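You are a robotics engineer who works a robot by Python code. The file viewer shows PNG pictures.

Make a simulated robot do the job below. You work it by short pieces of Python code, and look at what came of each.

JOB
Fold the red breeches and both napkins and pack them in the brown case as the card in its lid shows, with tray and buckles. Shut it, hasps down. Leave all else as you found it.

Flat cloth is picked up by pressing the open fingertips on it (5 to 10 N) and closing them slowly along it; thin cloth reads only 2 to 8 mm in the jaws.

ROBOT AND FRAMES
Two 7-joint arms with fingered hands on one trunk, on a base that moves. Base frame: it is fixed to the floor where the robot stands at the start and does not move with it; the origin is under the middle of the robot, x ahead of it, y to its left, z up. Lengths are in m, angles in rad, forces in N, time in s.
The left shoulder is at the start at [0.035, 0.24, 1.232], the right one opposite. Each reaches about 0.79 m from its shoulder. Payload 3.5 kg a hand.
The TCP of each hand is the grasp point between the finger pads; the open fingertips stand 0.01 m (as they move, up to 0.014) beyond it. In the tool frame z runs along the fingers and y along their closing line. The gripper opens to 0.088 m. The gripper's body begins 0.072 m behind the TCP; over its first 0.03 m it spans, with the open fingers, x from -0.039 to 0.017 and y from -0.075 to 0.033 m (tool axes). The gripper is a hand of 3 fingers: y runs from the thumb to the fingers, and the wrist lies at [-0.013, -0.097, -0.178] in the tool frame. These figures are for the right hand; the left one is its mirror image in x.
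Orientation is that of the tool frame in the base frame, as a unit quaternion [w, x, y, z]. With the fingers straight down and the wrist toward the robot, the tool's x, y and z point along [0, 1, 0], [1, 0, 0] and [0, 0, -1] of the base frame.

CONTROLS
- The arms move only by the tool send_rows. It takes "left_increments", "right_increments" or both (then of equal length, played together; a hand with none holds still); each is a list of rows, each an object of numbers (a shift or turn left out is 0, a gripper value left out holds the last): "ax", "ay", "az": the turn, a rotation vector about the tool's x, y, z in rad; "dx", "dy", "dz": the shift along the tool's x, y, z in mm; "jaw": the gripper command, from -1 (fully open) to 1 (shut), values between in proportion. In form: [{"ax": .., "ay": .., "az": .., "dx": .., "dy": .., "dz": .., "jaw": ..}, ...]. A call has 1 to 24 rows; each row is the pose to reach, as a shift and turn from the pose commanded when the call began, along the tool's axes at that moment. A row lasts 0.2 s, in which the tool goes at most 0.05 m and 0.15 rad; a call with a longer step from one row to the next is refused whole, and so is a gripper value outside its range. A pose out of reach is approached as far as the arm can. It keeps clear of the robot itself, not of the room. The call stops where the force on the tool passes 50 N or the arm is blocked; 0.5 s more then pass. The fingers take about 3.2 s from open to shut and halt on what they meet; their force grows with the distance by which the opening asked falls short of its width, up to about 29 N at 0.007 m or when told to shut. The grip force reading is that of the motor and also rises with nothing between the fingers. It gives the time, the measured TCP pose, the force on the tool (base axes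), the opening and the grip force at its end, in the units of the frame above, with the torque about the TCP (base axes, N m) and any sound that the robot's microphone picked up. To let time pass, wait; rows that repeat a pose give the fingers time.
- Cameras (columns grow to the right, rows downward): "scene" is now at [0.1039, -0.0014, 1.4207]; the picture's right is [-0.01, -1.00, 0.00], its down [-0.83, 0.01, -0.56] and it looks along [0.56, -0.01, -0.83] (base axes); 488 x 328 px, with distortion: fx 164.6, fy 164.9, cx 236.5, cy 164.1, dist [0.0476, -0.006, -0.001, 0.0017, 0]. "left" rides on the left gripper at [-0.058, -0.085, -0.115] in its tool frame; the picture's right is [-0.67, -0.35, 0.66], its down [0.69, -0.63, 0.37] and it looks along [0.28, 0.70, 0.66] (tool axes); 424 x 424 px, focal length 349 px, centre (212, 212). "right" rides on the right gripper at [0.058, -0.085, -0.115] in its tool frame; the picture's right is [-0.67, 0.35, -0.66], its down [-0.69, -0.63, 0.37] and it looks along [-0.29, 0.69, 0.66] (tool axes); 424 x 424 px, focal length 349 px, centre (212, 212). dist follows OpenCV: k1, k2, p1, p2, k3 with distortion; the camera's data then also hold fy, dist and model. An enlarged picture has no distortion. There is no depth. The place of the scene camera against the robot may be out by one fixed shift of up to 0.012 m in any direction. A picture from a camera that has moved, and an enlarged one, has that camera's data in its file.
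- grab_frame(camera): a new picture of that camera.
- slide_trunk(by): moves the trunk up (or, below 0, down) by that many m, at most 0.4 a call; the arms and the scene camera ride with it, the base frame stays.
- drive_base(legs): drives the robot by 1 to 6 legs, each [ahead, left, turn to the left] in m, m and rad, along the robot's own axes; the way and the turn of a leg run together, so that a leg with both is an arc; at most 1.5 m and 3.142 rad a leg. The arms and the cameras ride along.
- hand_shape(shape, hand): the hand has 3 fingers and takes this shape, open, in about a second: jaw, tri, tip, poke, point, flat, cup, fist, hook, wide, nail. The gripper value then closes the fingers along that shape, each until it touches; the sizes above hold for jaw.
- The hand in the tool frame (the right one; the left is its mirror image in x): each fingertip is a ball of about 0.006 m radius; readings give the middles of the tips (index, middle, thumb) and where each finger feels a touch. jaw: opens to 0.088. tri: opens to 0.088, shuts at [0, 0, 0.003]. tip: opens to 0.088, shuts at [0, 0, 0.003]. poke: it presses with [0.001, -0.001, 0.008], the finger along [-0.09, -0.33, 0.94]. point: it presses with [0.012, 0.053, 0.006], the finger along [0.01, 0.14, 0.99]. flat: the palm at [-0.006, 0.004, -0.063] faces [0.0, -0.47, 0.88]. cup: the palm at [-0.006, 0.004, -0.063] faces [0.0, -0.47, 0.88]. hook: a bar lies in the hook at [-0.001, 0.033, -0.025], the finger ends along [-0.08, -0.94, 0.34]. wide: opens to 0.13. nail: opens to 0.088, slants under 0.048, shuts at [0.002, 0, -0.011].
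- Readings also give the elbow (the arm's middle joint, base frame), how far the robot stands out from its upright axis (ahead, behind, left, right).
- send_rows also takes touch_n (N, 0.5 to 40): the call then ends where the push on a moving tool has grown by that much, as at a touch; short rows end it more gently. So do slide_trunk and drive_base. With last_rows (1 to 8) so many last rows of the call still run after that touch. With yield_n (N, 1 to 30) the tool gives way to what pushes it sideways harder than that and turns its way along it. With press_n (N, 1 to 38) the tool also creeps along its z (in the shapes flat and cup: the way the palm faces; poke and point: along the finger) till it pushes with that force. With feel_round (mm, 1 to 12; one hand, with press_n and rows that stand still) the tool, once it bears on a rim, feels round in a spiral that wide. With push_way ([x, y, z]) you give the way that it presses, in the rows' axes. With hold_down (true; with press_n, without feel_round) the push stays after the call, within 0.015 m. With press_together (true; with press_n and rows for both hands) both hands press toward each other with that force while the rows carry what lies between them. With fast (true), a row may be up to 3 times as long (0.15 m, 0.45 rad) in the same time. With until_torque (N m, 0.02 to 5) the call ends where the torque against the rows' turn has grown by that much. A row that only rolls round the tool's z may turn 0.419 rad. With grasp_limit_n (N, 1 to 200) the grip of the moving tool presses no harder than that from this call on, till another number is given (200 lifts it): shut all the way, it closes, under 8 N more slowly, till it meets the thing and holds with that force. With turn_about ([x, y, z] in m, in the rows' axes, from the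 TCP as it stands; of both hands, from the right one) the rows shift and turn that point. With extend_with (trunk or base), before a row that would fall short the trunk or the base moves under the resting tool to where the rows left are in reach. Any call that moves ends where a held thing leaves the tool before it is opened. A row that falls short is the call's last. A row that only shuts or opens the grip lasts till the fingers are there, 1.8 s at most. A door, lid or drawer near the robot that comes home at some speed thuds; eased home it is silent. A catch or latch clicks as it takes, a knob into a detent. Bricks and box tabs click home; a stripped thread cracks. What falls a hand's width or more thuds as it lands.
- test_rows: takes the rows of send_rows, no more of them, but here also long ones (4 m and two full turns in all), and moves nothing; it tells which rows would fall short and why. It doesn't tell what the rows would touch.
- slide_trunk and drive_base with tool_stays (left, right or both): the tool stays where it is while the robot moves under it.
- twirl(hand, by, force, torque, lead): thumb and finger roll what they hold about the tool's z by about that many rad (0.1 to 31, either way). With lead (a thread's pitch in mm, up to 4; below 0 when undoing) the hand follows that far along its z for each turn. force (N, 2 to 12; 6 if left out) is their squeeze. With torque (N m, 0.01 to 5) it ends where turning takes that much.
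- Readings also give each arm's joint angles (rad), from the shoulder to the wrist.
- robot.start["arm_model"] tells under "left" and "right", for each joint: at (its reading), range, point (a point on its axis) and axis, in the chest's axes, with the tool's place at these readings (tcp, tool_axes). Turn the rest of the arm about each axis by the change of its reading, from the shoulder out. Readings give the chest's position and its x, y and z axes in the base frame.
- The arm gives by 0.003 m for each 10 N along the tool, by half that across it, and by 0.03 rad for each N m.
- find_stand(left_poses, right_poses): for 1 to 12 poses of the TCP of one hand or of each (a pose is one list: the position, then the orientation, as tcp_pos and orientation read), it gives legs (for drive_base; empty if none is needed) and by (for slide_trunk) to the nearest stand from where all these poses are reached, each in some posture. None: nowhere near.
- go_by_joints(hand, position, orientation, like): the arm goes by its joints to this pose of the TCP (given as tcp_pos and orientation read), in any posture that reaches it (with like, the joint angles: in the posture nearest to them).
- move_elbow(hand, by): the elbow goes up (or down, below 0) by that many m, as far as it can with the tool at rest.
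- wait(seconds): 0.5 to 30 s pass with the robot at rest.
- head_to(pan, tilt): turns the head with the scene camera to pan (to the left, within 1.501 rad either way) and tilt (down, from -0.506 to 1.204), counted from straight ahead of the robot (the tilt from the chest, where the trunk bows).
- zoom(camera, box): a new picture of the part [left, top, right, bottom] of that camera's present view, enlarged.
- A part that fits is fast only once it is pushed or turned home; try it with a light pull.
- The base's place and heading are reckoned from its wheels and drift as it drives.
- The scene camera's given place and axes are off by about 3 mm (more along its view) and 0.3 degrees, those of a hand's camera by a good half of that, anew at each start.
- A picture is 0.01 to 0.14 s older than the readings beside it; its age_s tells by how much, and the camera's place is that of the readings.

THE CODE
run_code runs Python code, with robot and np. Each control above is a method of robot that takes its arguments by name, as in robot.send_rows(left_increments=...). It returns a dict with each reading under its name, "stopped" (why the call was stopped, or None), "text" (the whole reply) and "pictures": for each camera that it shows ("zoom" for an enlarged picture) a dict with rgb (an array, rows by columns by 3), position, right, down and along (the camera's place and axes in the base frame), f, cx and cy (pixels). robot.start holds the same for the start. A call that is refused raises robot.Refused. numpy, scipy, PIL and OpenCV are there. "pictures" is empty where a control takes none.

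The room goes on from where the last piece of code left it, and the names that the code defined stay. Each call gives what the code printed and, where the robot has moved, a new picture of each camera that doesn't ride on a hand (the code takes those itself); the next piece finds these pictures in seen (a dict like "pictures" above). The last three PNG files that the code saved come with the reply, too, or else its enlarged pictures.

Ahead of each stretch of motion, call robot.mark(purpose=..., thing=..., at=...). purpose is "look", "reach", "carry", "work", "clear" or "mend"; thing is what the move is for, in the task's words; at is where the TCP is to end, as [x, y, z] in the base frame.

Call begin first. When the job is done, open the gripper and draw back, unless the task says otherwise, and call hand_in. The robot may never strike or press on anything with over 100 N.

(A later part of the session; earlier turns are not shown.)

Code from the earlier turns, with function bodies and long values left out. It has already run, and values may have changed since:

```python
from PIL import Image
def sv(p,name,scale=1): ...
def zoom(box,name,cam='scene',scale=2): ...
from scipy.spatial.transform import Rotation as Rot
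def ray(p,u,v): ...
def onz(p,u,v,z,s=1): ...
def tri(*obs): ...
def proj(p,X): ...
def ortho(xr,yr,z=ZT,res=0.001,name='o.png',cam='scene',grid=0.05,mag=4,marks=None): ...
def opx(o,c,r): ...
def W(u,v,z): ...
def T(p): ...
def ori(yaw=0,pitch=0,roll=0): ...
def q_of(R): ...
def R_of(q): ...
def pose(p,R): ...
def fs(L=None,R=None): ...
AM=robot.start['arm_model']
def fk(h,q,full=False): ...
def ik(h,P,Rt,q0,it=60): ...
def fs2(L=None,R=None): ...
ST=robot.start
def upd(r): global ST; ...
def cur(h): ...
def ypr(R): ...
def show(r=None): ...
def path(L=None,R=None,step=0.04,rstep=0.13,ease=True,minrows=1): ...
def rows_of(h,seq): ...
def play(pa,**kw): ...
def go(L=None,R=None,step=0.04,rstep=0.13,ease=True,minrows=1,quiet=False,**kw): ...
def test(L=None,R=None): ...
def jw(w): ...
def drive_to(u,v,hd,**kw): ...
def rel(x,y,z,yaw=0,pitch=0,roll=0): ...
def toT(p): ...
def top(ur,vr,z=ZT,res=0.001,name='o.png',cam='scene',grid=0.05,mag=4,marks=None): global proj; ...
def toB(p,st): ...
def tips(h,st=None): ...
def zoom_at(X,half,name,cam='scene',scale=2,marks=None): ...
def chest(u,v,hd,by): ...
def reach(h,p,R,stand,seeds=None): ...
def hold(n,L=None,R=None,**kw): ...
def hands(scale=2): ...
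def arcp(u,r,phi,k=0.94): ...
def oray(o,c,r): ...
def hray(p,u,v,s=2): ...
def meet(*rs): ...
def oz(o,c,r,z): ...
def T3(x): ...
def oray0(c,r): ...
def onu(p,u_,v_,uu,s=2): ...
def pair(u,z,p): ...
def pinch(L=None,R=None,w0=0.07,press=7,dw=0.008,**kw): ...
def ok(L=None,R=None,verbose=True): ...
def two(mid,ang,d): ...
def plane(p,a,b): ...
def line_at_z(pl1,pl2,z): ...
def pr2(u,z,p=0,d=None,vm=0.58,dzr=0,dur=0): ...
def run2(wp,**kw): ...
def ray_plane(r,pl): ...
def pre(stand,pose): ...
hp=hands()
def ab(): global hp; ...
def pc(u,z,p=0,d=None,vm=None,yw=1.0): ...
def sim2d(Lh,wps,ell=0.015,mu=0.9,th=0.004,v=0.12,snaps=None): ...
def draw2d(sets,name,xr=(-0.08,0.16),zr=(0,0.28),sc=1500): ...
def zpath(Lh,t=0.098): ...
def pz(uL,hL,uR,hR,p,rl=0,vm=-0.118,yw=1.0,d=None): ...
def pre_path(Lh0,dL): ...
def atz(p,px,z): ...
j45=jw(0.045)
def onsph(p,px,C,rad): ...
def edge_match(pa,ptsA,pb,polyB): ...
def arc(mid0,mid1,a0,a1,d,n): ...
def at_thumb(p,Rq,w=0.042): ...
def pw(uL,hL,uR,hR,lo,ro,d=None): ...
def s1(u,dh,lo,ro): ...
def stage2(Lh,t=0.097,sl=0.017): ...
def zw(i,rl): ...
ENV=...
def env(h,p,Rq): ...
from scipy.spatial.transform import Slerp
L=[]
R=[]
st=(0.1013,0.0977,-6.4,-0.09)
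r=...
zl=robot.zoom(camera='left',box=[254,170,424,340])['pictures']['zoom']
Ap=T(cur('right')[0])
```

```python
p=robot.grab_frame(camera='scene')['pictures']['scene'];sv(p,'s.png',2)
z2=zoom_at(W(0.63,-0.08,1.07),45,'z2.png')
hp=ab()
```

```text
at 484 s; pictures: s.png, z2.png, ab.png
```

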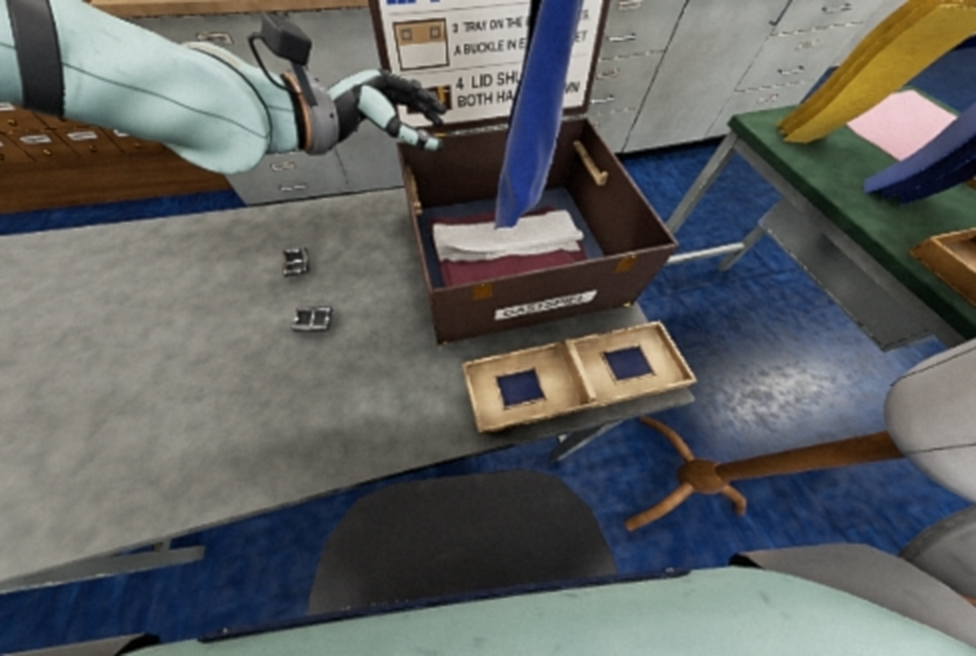

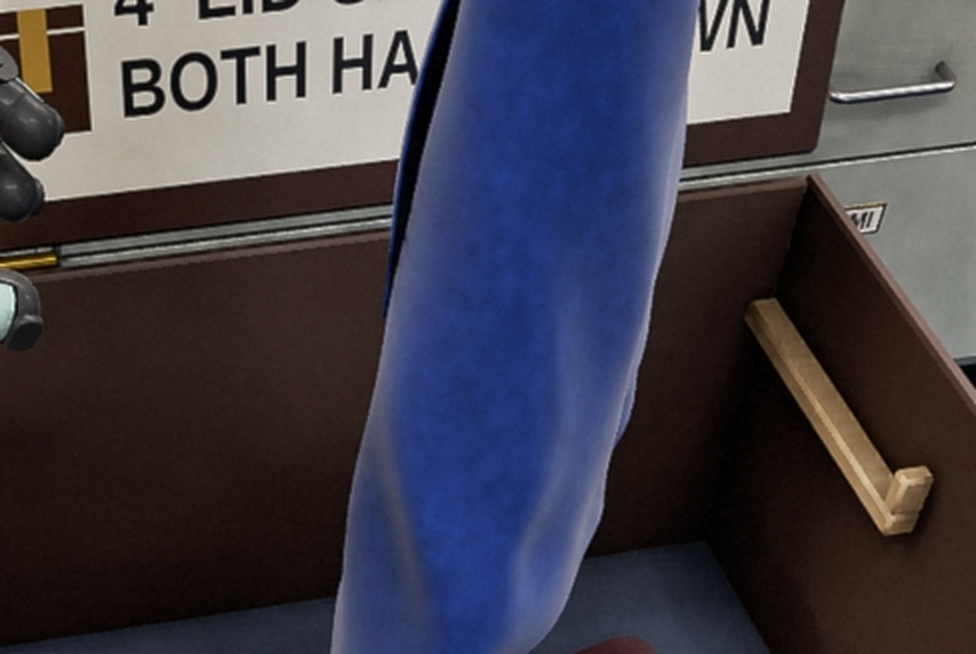

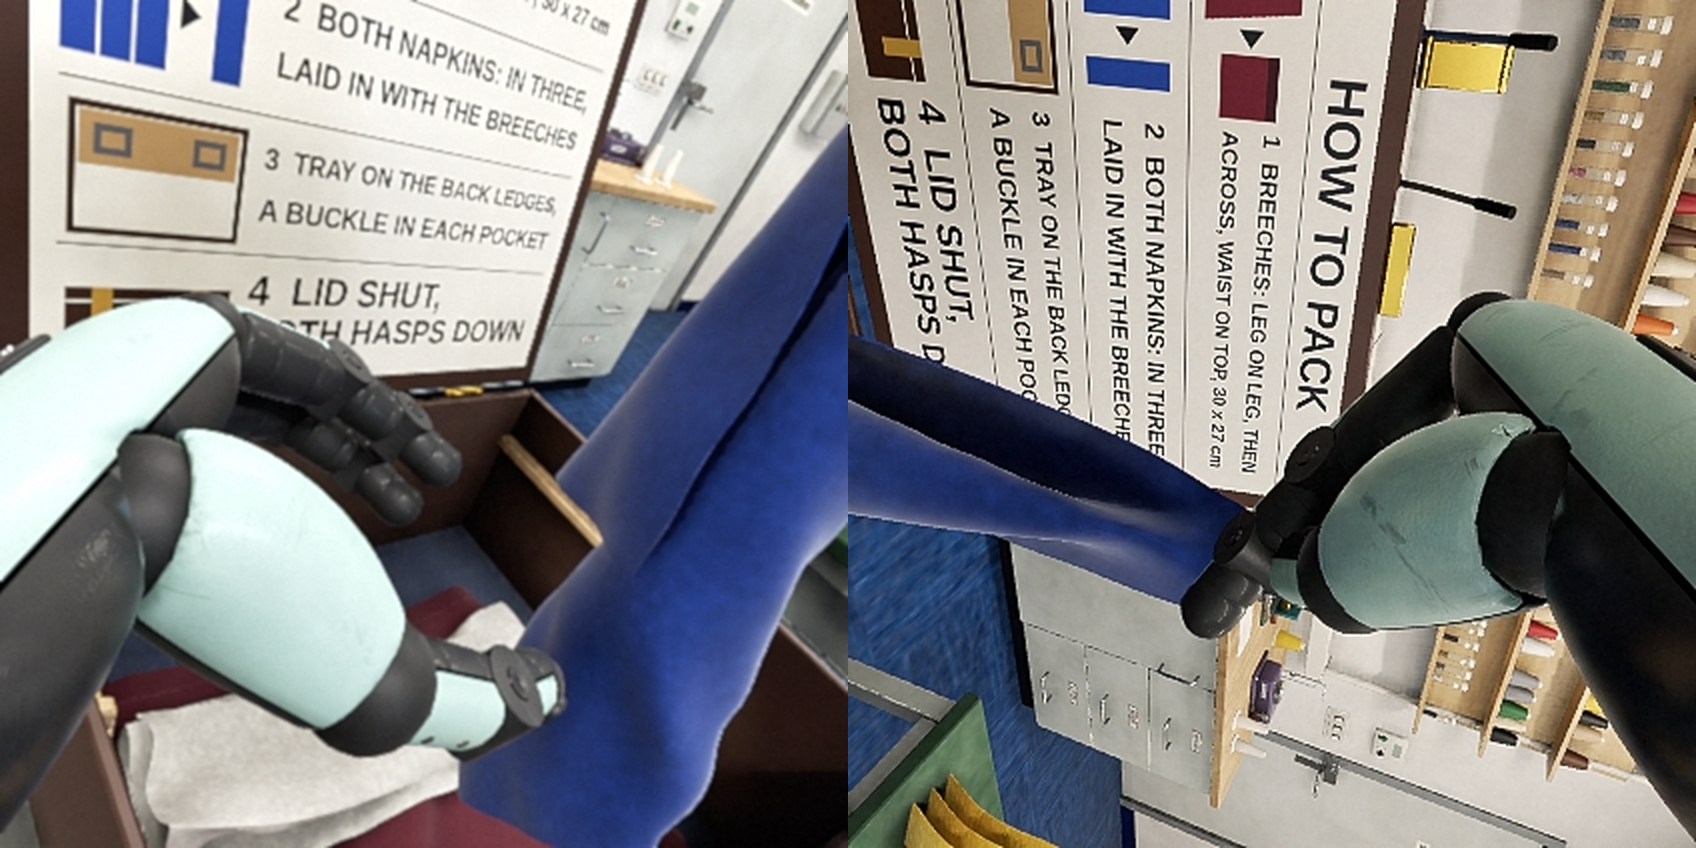

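```python
zl=robot.zoom(camera='left',box=[224,150,424,350])['pictures']['zoom'];
print(zl['rgb'].shape)
def svg(p,name,scale=2,gam=0.6):
    a=(255*(p['rgb']/255.0)**gam).astype(np.uint8);im=Image.fromarray(a).resize((int(a.shape[1]*scale),int(a.shape[0]*scale)),Image.LANCZOS);im.save(name)
svg(zl,'zl.png')
z2=zoom_at(W(0.63,-0.08,1.08),60,'z2.png');svg(z2,'z2.png')
z3=zoom_at(W(0.63,-0.08,1.0),50,'z3.png');svg(z3,'z3.png')
```

```text
(424, 424, 3)
at 484 s; pictures: zl.png, z2.png, z3.png
```

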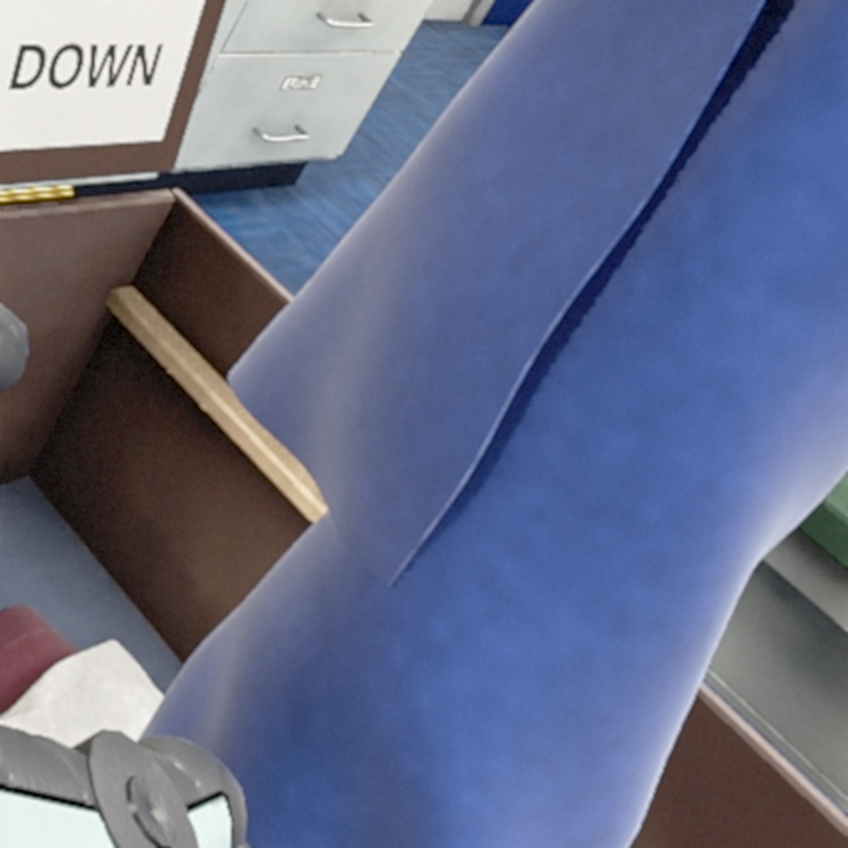

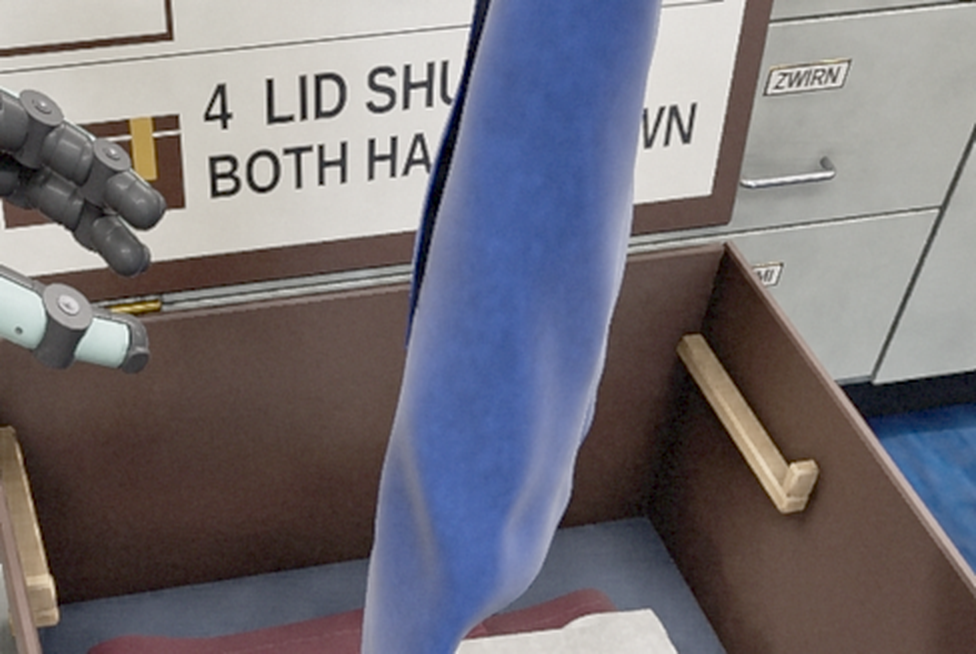

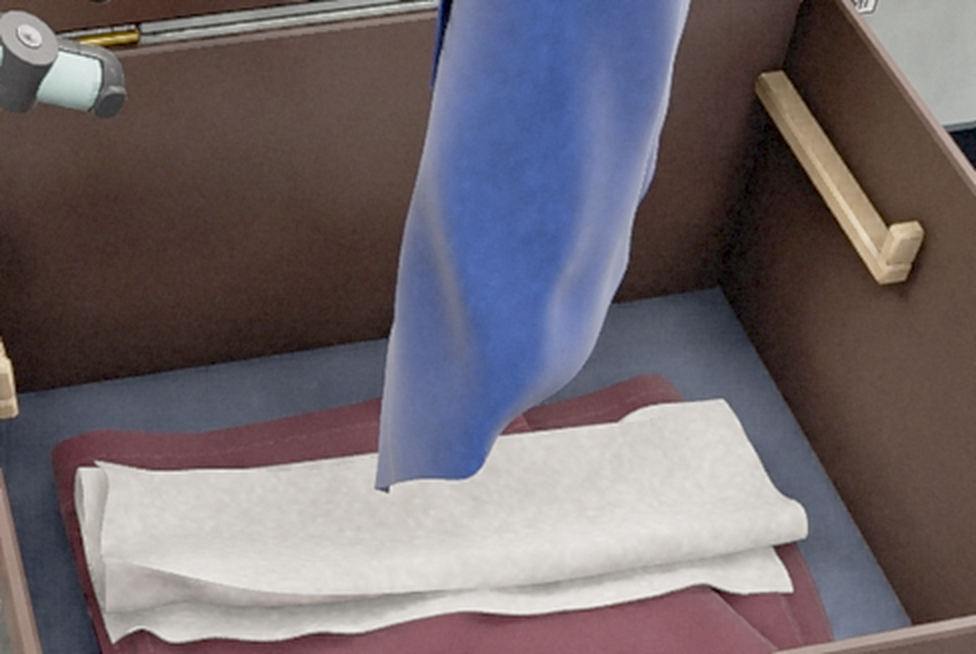

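```python
o=edge_match(zl,[(390,585),(470,475),(530,365),(600,265),(660,180),(765,5)],z2,[(400,380),(405,345),(411,300),(415,245),(430,180),(455,105),(473,20),(476,0)])
zr=robot.zoom(camera='right',box=[0,120,240,360])['pictures']['zoom'];svg(zr,'zr.png',2,0.45)
zl2=robot.zoom(camera='left',box=[260,40,424,204])['pictures']['zoom'];svg(zl2,'zl2.png',2,0.5)
z4=zoom_at(W(0.63,-0.08,1.2),50,'z4.png');svg(z4,'z4.png',2,0.5)
print(T(np.array(hp['left']['position'])),T(np.array(hp['right']['position'])),T(np.array(z2['position'])))
```

```text
(390, 585) (array([ 0.6262, -0.0526,  1.0729]), [0.0001, 0.0001])
(470, 475) (array([ 0.6269, -0.0533,  1.095 ]), [0.0, 0.0])
(530, 365) (array([ 0.63  , -0.0551,  1.1125]), [0.0, 0.0])
(600, 265) (array([ 0.6318, -0.0589,  1.1278]), [0.0001, 0.0001])
(660, 180) (array([ 0.6334, -0.0624,  1.1401]), [0.0002, 0.0002])
(765, 5) (array([ 0.636 , -0.0651,  1.1618]), [0.0024, 0.0024])
[0.5658 0.1276 1.201 ] [0.523  0.0038 1.3658] [0.2497 0.0718 1.3187]
at 484 s; pictures: zr.png, zl2.png, z4.png
```

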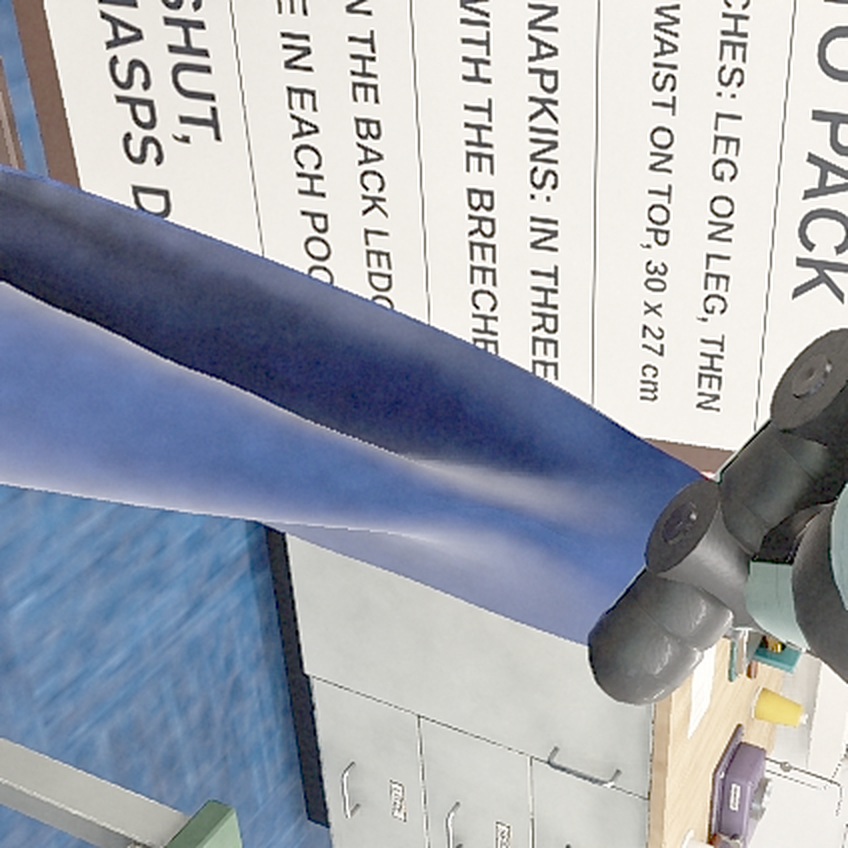

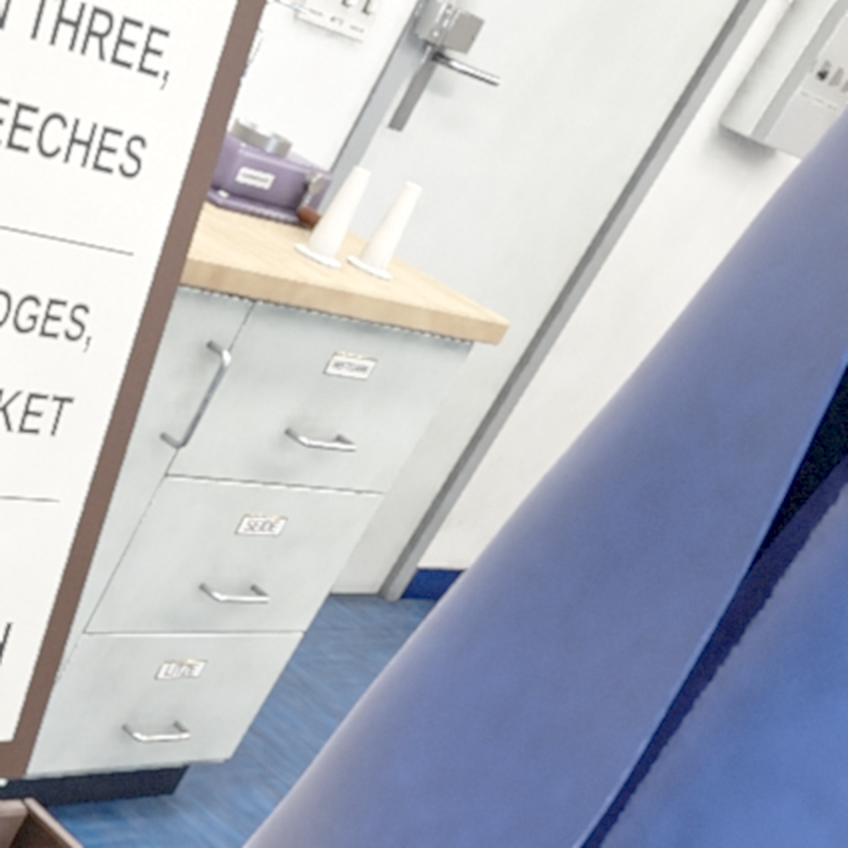

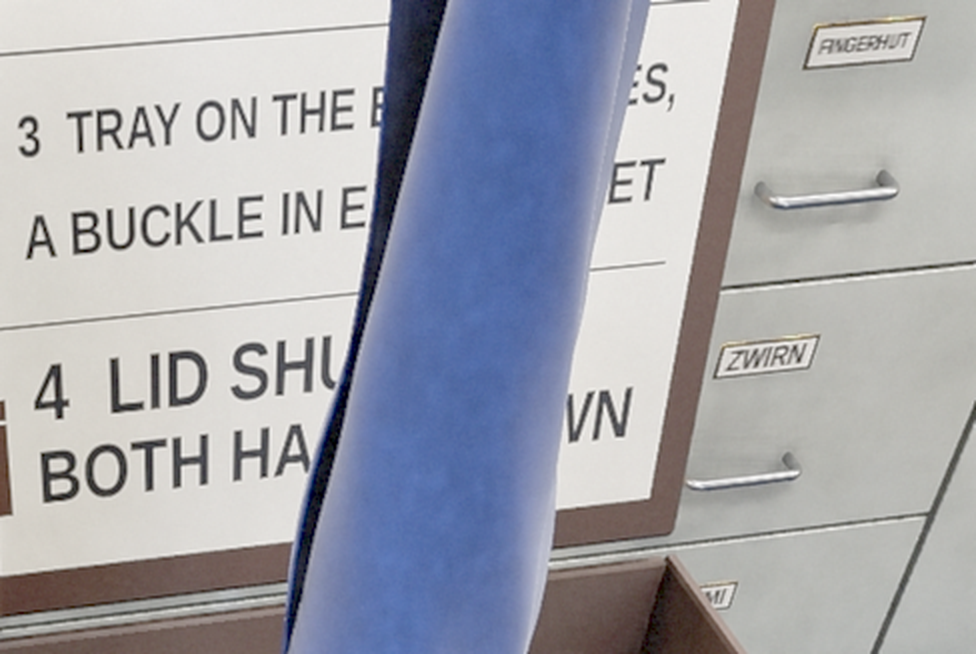

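```python
print(AM['left']['range']);print(AM['right']['range'])
print([k for k in ST.keys()])
qL=np.array(ST['left_joints'] if 'left_joints' in ST else [ 2.3,0.98,-2.27,1.93,1.97,0.39,1.23]);qR=np.array([2.62,0.83,-1.8,1.41,2.08,-1.8,0.91])
for v in(-0.09,0.0,0.08):
    for y in(-15,-30,-45,-60):
        for rl in(-45,-20):
            print('R',v,y,rl,reach('right',W(0.64,v,1.325),ori(y,0,rl),st,[qR]))
for v in(-0.06,0.03,0.11):
    for y in(15,30,45,60):
        for z in(1.08,1.18):
            print('L',v,y,z,reach('left',W(0.64,v,z),ori(y,0,-65),st,[qL]))
```

```text
[[-1.15192, 2.96706], [-0.40143, 2.56563], [-2.56563, 2.56563], [0.03491, 2.51327], [-2.86234, 2.86234], [-2.86234, 2.86234], [-3.00197, 3.00197]]
[[-1.15192, 2.96706], [-0.40143, 2.56563], [-2.56563, 2.56563], [0.03491, 2.51327], [-2.86234, 2.86234], [-2.86234, 2.86234], [-3.00197, 3.00197]]
['stopped', 'text', 't', 'left_tcp_pos', 'left_orientation', 'left_force', 'left_torque', 'left_width', 'left_grip_force', 'left_shape', 'left_fingertips', 'left_joint angles', 'left_elbow', 'right_tcp_pos', 'right_orientation', 'right_force', 'right_torque', 'right_width', 'right_grip_force', 'right_shape', 'right_fingertips', 'right_joint angles', 'right_elbow', "left joints allow a turn about the tool's z of", 'trunk travel left (down, up)', 'robot x, y, heading', 'stands out', 'chest position', 'chest axes', 'head pan, tilt', 'stops so far', 'pictures']
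R -0.09 -15 -45 (np.float64(0.66), np.float64(0.582), 0.36, 0.08, array([ 0.35, -0.11,  1.39]), array([ 2.6 ,  0.48, -2.04,  0.9 ,  2.41, -2.17,  1.22]))
R -0.09 -15 -20 (np.float64(0.65), np.float64(0.572), 0.35, 0.106, array([ 0.33, -0.17,  1.4 ]), array([ 2.61,  0.67, -1.94,  1.  ,  2.46, -1.96,  1.33]))
R -0.09 -30 -45 None
R -0.09 -30 -20 None
R -0.09 -45 -45 None
R -0.09 -45 -20 None
R -0.09 -60 -45 None
R -0.09 -60 -20 None
R 0.0 -15 -45 None
R 0.0 -15 -20 None
R 0.0 -30 -45 None
R 0.0 -30 -20 None
R 0.0 -45 -45 None
R 0.0 -45 -20 None
R 0.0 -60 -45 None
R 0.0 -60 -20 None
R 0.08 -15 -45 None
R 0.08 -15 -20 None
R 0.08 -30 -45 None
R 0.08 -30 -20 None
R 0.08 -45 -45 None
R 0.08 -45 -20 None
R 0.08 -60 -45 None
R 0.08 -60 -20 None
L -0.06 15 1.08 None
L -0.06 15 1.18 None
L -0.06 30 1.08 None
L -0.06 30 1.18 None
L -0.06 45 1.08 None
L -0.06 45 1.18 None
L -0.06 60 1.08 None
L -0.06 60 1.18 None
L 0.03 15 1.08 (np.float64(0.33), np.float64(0.355), 0.03, 0.102, array([0.41, 0.3 , 1.38]), array([ 2.55,  0.61, -2.52,  2.09,  2.83,  0.9 ,  0.73]))
L 0.03 15 1.18 None
L 0.03 30 1.08 None
L 0.03 30 1.18 None
L 0.03 45 1.08 (np.float64(0.33), np.float64(0.365), 0.03, 0.153, array([0.5 , 0.36, 1.18]), array([ 1.7 ,  0.69, -1.38,  2.07,  2.83,  2.09, -0.81]))
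L 0.03 45 1.18 None
L 0.03 60 1.08 None
L 0.03 60 1.18 None
L 0.11 15 1.08 (np.float64(0.38), np.float64(0.327), 0.08, 0.153, array([0.41, 0.42, 1.35]), array([ 2.44,  1.  , -2.48,  2.21,  2.74,  0.83,  0.49]))
L 0.11 15 1.18 None
L 0.11 30 1.08 None
L 0.11 30 1.18 None
L 0.11 45 1.08 (np.float64(0.33), np.float64(0.316), 0.03, 0.164, array([0.48, 0.44, 1.16]), array([ 1.56,  0.95, -1.29,  2.27,  2.83,  2.  , -0.84]))
L 0.11 45 1.18 None
L 0.11 60 1.08 (np.float64(0.33), np.float64(0.34), 0.03, 0.155, array([0.49, 0.38, 1.22]), array([ 1.84,  0.8 , -1.55,  2.17,  2.83,  2.36, -0.72]))
L 0.11 60 1.18 None
at 484 s; pictures: none, as the robot has not moved
```

```python
qL=np.array(ST['left_joint angles']);qR=np.array(ST['right_joint angles'])
import time
def track(h,q0,p1,R1,stand1,n=8):
    p0,R0_=cur(h);q=q0.copy();sl=Slerp([0,1],Rot.concatenate([R0_,R1]));lo,hi=np.array(AM[h]['range']).T
    for t in np.linspace(0,1,n+1)[1:]:
        s=tuple(np.array(st)*(1-t)+np.array(stand1)*t);C,Rc=chest(*s)
        q,e=ik(h,Rc.T@(p0*(1-t)+p1*t-C),Rc.T@sl(t).as_matrix(),q,30)
        if e>3e-3: return None
    pts=fk(h,q,True)[2]
    return round(float(min(np.min(q-lo),np.min(hi-q))),2),T(C+Rc@pts[3]).round(2).tolist(),q.round(2).tolist()
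t0=time.time()
for by in(-0.09,0.03):
  s_=(st[0],st[1],st[2],by)
  for u in(0.6,0.68):
    for v in(-0.15,-0.05,0.05):
        bR=None;bL=None
        for y in(0,-15,-30,-45,-60):
            r=track('right',qR,W(u,v,1.325),ori(y,0,-45),s_,5)
            if r is None: break
            bR=(y,r[:2])
        for y in(0,15,30,45,60,75):
            r=track('left',qL,W(u,v+0.04,1.09),ori(y,0,-60),s_,5)
            if r is None: break
            bL=(y,r[:2])
        print(by,u,v,'R',bR,'L',bL)
print(time.time()-t0)
```

```text
-0.09 0.6 -0.15 R (-30, (0.25, [0.33, -0.14, 1.41])) L (0, (0.04, [0.37, 0.2, 1.38]))
-0.09 0.6 -0.05 R (-30, (0.03, [0.36, -0.07, 1.37])) L (0, (0.04, [0.39, 0.28, 1.4]))
-0.09 0.6 0.05 R (-15, (0.1, [0.34, 0.01, 1.34])) L (0, (0.04, [0.39, 0.42, 1.37]))
-0.09 0.68 -0.15 R (-15, (0.49, [0.37, -0.13, 1.37])) L (0, (0.11, [0.42, 0.21, 1.34]))
-0.09 0.68 -0.05 R (0, (0.44, [0.36, -0.1, 1.37])) L (0, (0.09, [0.43, 0.3, 1.36]))
-0.09 0.68 0.05 R None L (15, (0.03, [0.41, 0.37, 1.37]))
0.03 0.6 -0.15 R (-45, (0.14, [0.35, -0.11, 1.48])) L (0, (0.12, [0.4, 0.19, 1.4]))
0.03 0.6 -0.05 R (-30, (0.21, [0.34, -0.06, 1.48])) L (0, (0.09, [0.43, 0.27, 1.42]))
0.03 0.6 0.05 R (-15, (0.3, [0.33, -0.01, 1.46])) L (30, (0.03, [0.44, 0.44, 1.29]))
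0.03 0.68 -0.15 R (-30, (0.37, [0.39, -0.09, 1.4])) L (0, (0.14, [0.43, 0.21, 1.36]))
0.03 0.68 -0.05 R (-15, (0.53, [0.37, -0.05, 1.42])) L (15, (0.03, [0.43, 0.23, 1.4]))
0.03 0.68 0.05 R (0, (0.36, [0.36, 0.0, 1.4])) L (15, (0.05, [0.44, 0.33, 1.41]))
0.39783668518066406
at 484 s; pictures: none, as the robot has not moved
```

```python
rng=np.random.default_rng(1)
lo_,hi_=np.array(AM['left']['range']).T
def allsol(h,p,R,stand,n=60):
    C,Rc=chest(*stand);P=Rc.T@(p-C);Rt=Rc.T@R.as_matrix();out=[]
    for i in range(n):
        s=lo_+(hi_-lo_)*(0.15+0.7*rng.random(7))
        q,e=ik(h,P,Rt,s,50)
        if e>2e-3: continue
        pts=fk(h,q,True)[2];seg=np.r_[np.linspace(pts[3],pts[5],5),np.linspace(pts[5],P,4),np.linspace(pts[2],pts[3],3)[1:]]
        cl=np.min(np.linalg.norm(np.maximum(np.abs(seg-[0,0,-0.15])-[0.11,0.13,0.25],0),axis=1))-0.05
        m=min(np.min(q-lo_),np.min(hi_-q))
        if cl>0.01: out.append((round(float(m),2),round(float(cl),2),T(C+Rc@pts[3]).round(2).tolist(),q.round(2).tolist()))
    return sorted(out,reverse=True)
for by in(-0.09,0.03):
  for y in(20,40,60,80):
    for rl in(-45,-70,-90):
        o=allsol('left',W(0.63,-0.05,1.09),ori(y,0,rl),(st[0],st[1],st[2],by),40)
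        print(by,y,rl,len(o),o[:1])
```

```text
-0.09 20 -45 23 [(0.5, 0.09, [0.42, 0.27, 1.36], [2.46, 0.55, -2.06, 1.82, -2.35, 0.89, -0.43])]
-0.09 20 -70 23 [(0.54, 0.1, [0.43, 0.28, 0.95], [0.97, 0.14, -0.55, 1.95, 0.47, -1.59, 2.4])]
-0.09 20 -90 23 [(0.54, 0.15, [0.5, 0.36, 1.17], [1.7, 0.67, -1.6, 1.97, 0.24, -1.43, -2.39])]
-0.09 40 -45 22 [(0.52, 0.08, [0.43, 0.24, 1.34], [2.39, 0.44, -1.9, 1.71, -2.35, 1.4, -0.52])]
-0.09 40 -70 25 [(0.62, 0.09, [0.46, 0.25, 1.3], [2.25, 0.45, -1.9, 1.9, 1.14, -1.65, -2.23])]
-0.09 40 -90 20 [(0.63, 0.13, [0.48, 0.3, 1.03], [1.27, 0.34, -1.12, 1.89, 2.16, 1.91, -0.83])]
-0.09 60 -45 25 [(0.56, 0.05, [0.42, 0.19, 1.33], [2.4, 0.25, -1.89, 1.49, -2.26, 1.72, -0.55])]
-0.09 60 -70 30 [(0.23, 0.05, [0.41, 0.17, 1.32], [2.41, 0.19, -2.0, 1.67, -2.63, 1.8, -0.02])]
-0.09 60 -90 24 [(0.3, 0.09, [0.48, 0.21, 1.2], [1.94, 0.23, -1.7, 1.67, 1.39, -2.56, -1.61])]
-0.09 80 -45 6 [(0.44, 0.03, [0.4, 0.14, 1.3], [2.42, 0.04, -1.96, 1.14, 2.33, -1.99, -2.47])]
-0.09 80 -70 19 [(0.37, 0.05, [0.43, 0.15, 1.25], [2.18, 0.06, -1.75, 1.32, 2.03, -2.49, -1.76])]
-0.09 80 -90 21 [(0.27, 0.02, [0.39, 0.1, 1.26], [2.35, -0.13, -2.11, 1.29, 2.02, -2.27, -1.53])]
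0.03 20 -45 24 [(0.54, 0.09, [0.4, 0.29, 1.09], [0.92, 0.14, -0.71, 1.63, 0.58, -1.64, 2.28])]
0.03 20 -70 21 [(0.58, 0.13, [0.46, 0.3, 1.32], [1.75, 0.45, -1.99, 1.71, 0.34, -1.19, -2.37])]
0.03 20 -90 19 [(0.56, 0.14, [0.46, 0.33, 1.22], [1.41, 0.46, -1.78, 1.62, 2.31, 1.31, 0.22])]
0.03 40 -45 17 [(0.36, 0.06, [0.4, 0.18, 1.41], [2.18, 0.13, -2.2, 1.53, -2.36, 1.09, -0.14])]
0.03 40 -70 19 [(0.54, 0.1, [0.4, 0.3, 1.09], [0.94, 0.2, -1.03, 1.64, 2.32, 1.65, -1.01])]
0.03 40 -90 16 [(0.69, 0.12, [0.45, 0.29, 1.19], [1.34, 0.29, -1.65, 1.56, 0.26, -1.79, -2.2])]
0.03 60 -45 27 [(0.41, 0.06, [0.39, 0.15, 1.38], [2.11, 0.01, -2.1, 1.3, -2.22, 1.47, -0.32])]
0.03 60 -70 14 [(0.53, 0.1, [0.44, 0.22, 1.24], [1.56, 0.12, -1.64, 1.42, 1.08, -2.16, -2.16])]
0.03 60 -90 13 [(0.47, 0.09, [0.42, 0.23, 1.16], [1.28, 0.07, -1.53, 1.32, 0.52, -2.22, -2.08])]
0.03 80 -45 14 [(0.3, 0.07, [0.41, 0.15, 1.27], [1.69, -0.1, -1.52, 0.89, 1.7, -2.3, -2.37])]
0.03 80 -70 15 [(0.27, 0.07, [0.41, 0.15, 1.24], [1.6, -0.13, -1.64, 0.99, 1.45, -2.41, -1.95])]
0.03 80 -90 19 [(0.18, 0.06, [0.39, 0.14, 1.2], [1.51, -0.23, -1.77, 0.85, 1.23, -2.47, -1.69])]
at 484 s; pictures: none, as the robot has not moved
```

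```python
pR0,RR0=cur('right')
for y in(25,35,45,55):
    for rl in(-65,-80):
        Rq=ori(y,0,rl);pc=W(0.635,-0.045,1.10);pp=pc-Rq.apply([0,0,0.06])
        print(y,rl,ok(L=[(pp,Rq),(pc,Rq)]))
for y in(-15,-25,-35):
    print('R',y,ok(R=[(W(0.625,-0.10,1.325),ori(y,0,-45))]))
print(ENV)
```

```text
NOT OK: left hand would fall short: row 5, 6, 7, 8 (row 5: joint 3, 5 at its end (1 is at the shoulder); short by 0.007 m and 0.122 rad; another posture of the arm reaches the last pose; with extend_with the robot looks for a place from which the rows are in reach)
25 -65 False
25 -80 True
  NOT OK: left hand would fall short: row 5, 6, 7, 8, 9 (row 5: joint 3, 5 at its end (1 is at the shoulder); short by 0.007 m and 0.14 rad; another posture of the arm reaches the last pose; with extend_with the robot looks for a place from which the rows are in reach)
35 -65 False
  NOT OK: left hand would fall short: row 6, 7, 8, 9, 10 (row 6: joint 3, 5 at its end (1 is at the shoulder); short by 0.002 m and 0.052 rad; another posture of the arm reaches the last pose; with extend_with the robot looks for a place from which the rows are in reach)
35 -80 False
  NOT OK: left hand would fall short: row 5, 6, 7, 8, 9, 10, 11 (row 5: joint 3, 5 at its end (1 is at the shoulder); short by 0.005 m and 0.087 rad; another posture of the arm reaches the last pose; with extend_with the robot looks for a place from which the rows are in reach)
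45 -65 False
  NOT OK: left hand would fall short: row 6, 7, 8, 9, 10, 11 (row 6: joint 3, 5 at its end (1 is at the shoulder); short by 0.004 m and 0.105 rad; another posture of the arm reaches the last pose; with extend_with the robot looks for a place from which the rows are in reach)
45 -80 False
  NOT OK: left hand would fall short: row 5, 6, 7, 8, 9, 10, 11, 12 (row 5: joint 3, 5 at its end (1 is at the shoulder); short by 0.006 m and 0.105 rad; another posture of the arm reaches the last pose; with extend_with the robot looks for a place from which the rows are in reach)
55 -65 False
  NOT OK: left hand would fall short: row 6, 7, 8, 9, 10, 11, 12 (row 6: joint 3, 5 at its end (1 is at the shoulder); short by 0.006 m and 0.14 rad; another posture of the arm reaches the last pose; with extend_with the robot looks for a place from which the rows are in reach)
55 -80 False
R -15 True
R -25 True
R -35 True
{'cam': ((-0.058, -0.085, -0.115), 0.022), 'body1': ((0.039, -0.075, -0.072), 0), 'body2': ((-0.017, -0.075, -0.072), 0), 'flange': ((0.013, -0.069, -0.125), 0.042), 'wrist': ((0.013, -0.097, -0.178), 0.05), 'thumb': ((0, -0.05, -0.045), 0)}
at 484 s; pictures: scene
```

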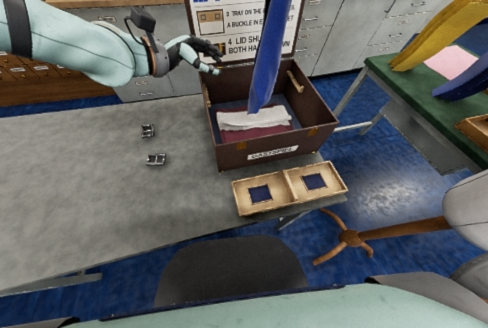

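```python
Lw=[(W(0.622,0.008,1.12),ori(22,0,-80),j45)];Rw=[(W(0.622,-0.10,1.325),ori(-33,0,-45))]
if ok(Lw,Rw):
    robot.mark(purpose='reach',thing='side corner of the blue napkin',at=Lw[0][0].tolist())
    go(Lw,Rw,rstep=0.07)
    time.sleep(1.5)
    z2=zoom_at(W(0.63,-0.08,1.10),55,'z2.png');svg(z2,'z2.png')
    hp=ab()
```

```text
t 487.7 stopped: None
  left T [0.6218 0.0075 1.1185] ypr [ 21.3   0.6 -79.7] F [-0.6, -1.5, -4.0] w 0.0442 g 0.0 elb [0.43 0.31 1.37] q [ 2.47  0.66 -2.3   2.19  2.86  1.33  0.54]
  right T [ 0.6225 -0.1002  1.3243] ypr [-32.6   0.1 -45.1] F [0.5, 0.9, -0.4] w 0.0 g 28.8 elb [ 0.36 -0.08  1.38] q [ 2.58  0.36 -2.15  0.69  2.74 -2.54  1.55]
  base [0.1014 0.0974] -6.4 chest [0.1207 0.0946 1.1406] bow 0.152 trunk [-0.219, 0.236] out [0.6, 0.26, 0.32, 0.3]
  > left joints allow a turn about the tool's z of: [6.283, 0.0]
  > right joints allow a turn about the tool's z of: [0.349, -0.873]
  > stops so far: 1
at 488 s; pictures: scene, z2.png, ab.png
```

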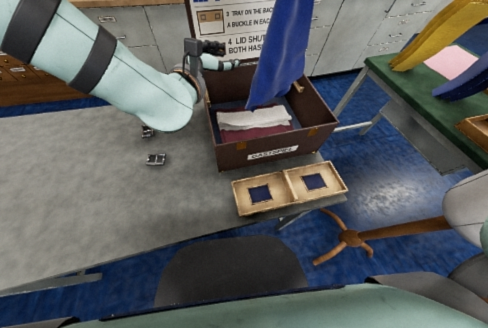

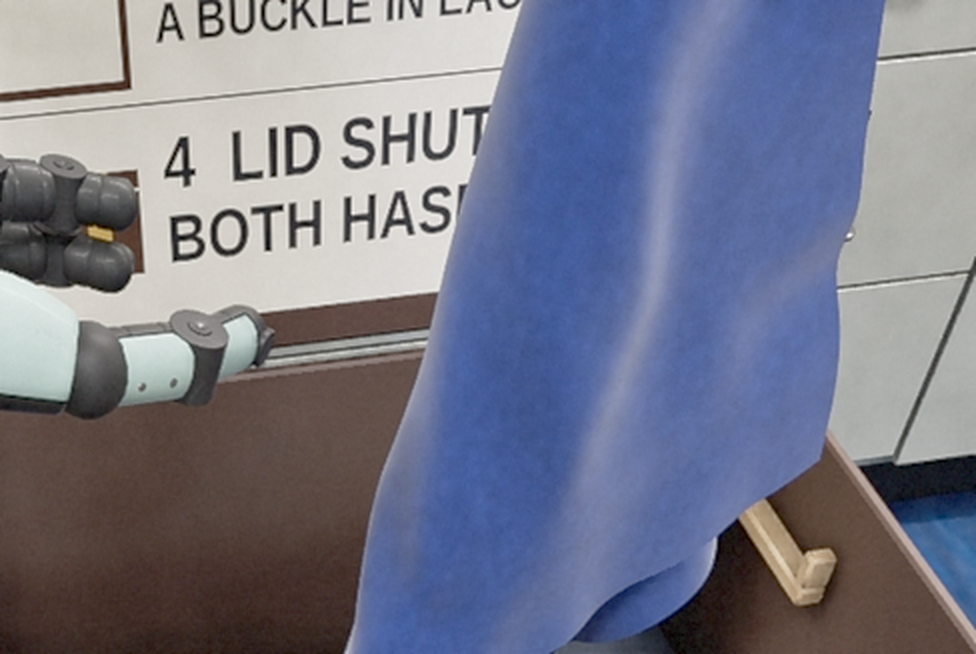

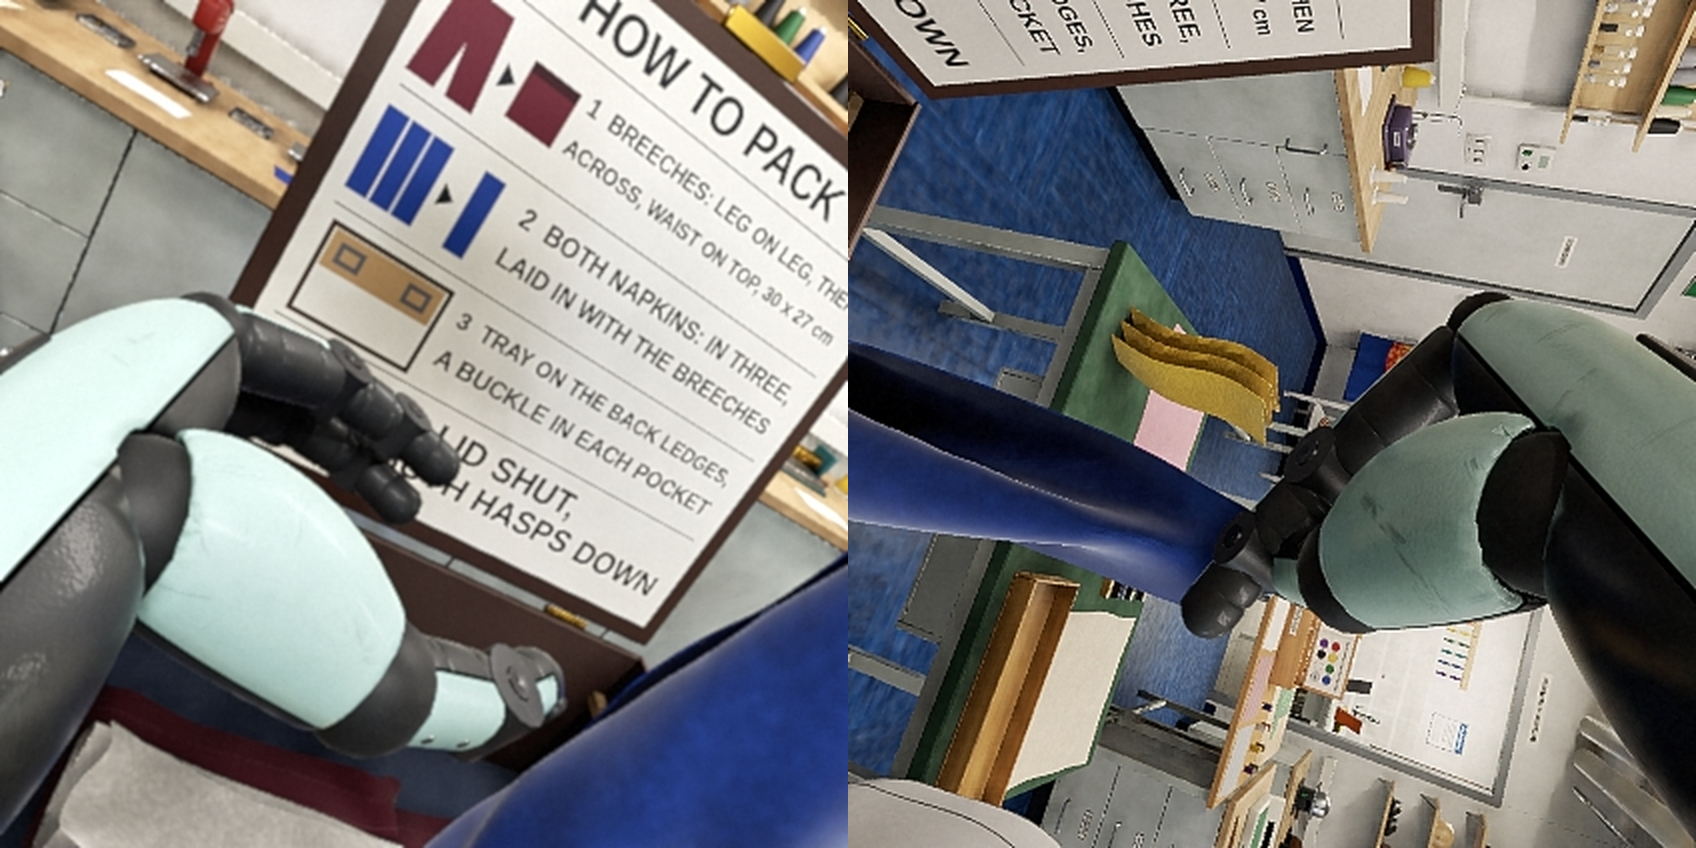

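```python
zl=robot.zoom(camera='left',box=[270,260,424,414])['pictures']['zoom'];svg(zl,'zl.png',2,0.5)
zr=robot.zoom(camera='right',box=[0,130,200,330])['pictures']['zoom'];svg(zr,'zr.png',2,0.4)
z2=zoom_at(W(0.63,-0.08,1.05),80,'z2.png');svg(z2,'z2.png')
print(T(np.array(zl['position'])),T(np.array(zr['position'])))
print(T(tips('left')[0]),T(tips('left')[1]),T(tips('left')[2]))
```

```text
[0.5046 0.0712 1.1965] [0.6172 0.0492 1.3649]
[0.6487 0.014  1.1232] [0.6474 0.0167 1.1097] [ 0.596  -0.0049  1.118 ]
at 488 s; pictures: zl.png, zr.png, z2.png
```

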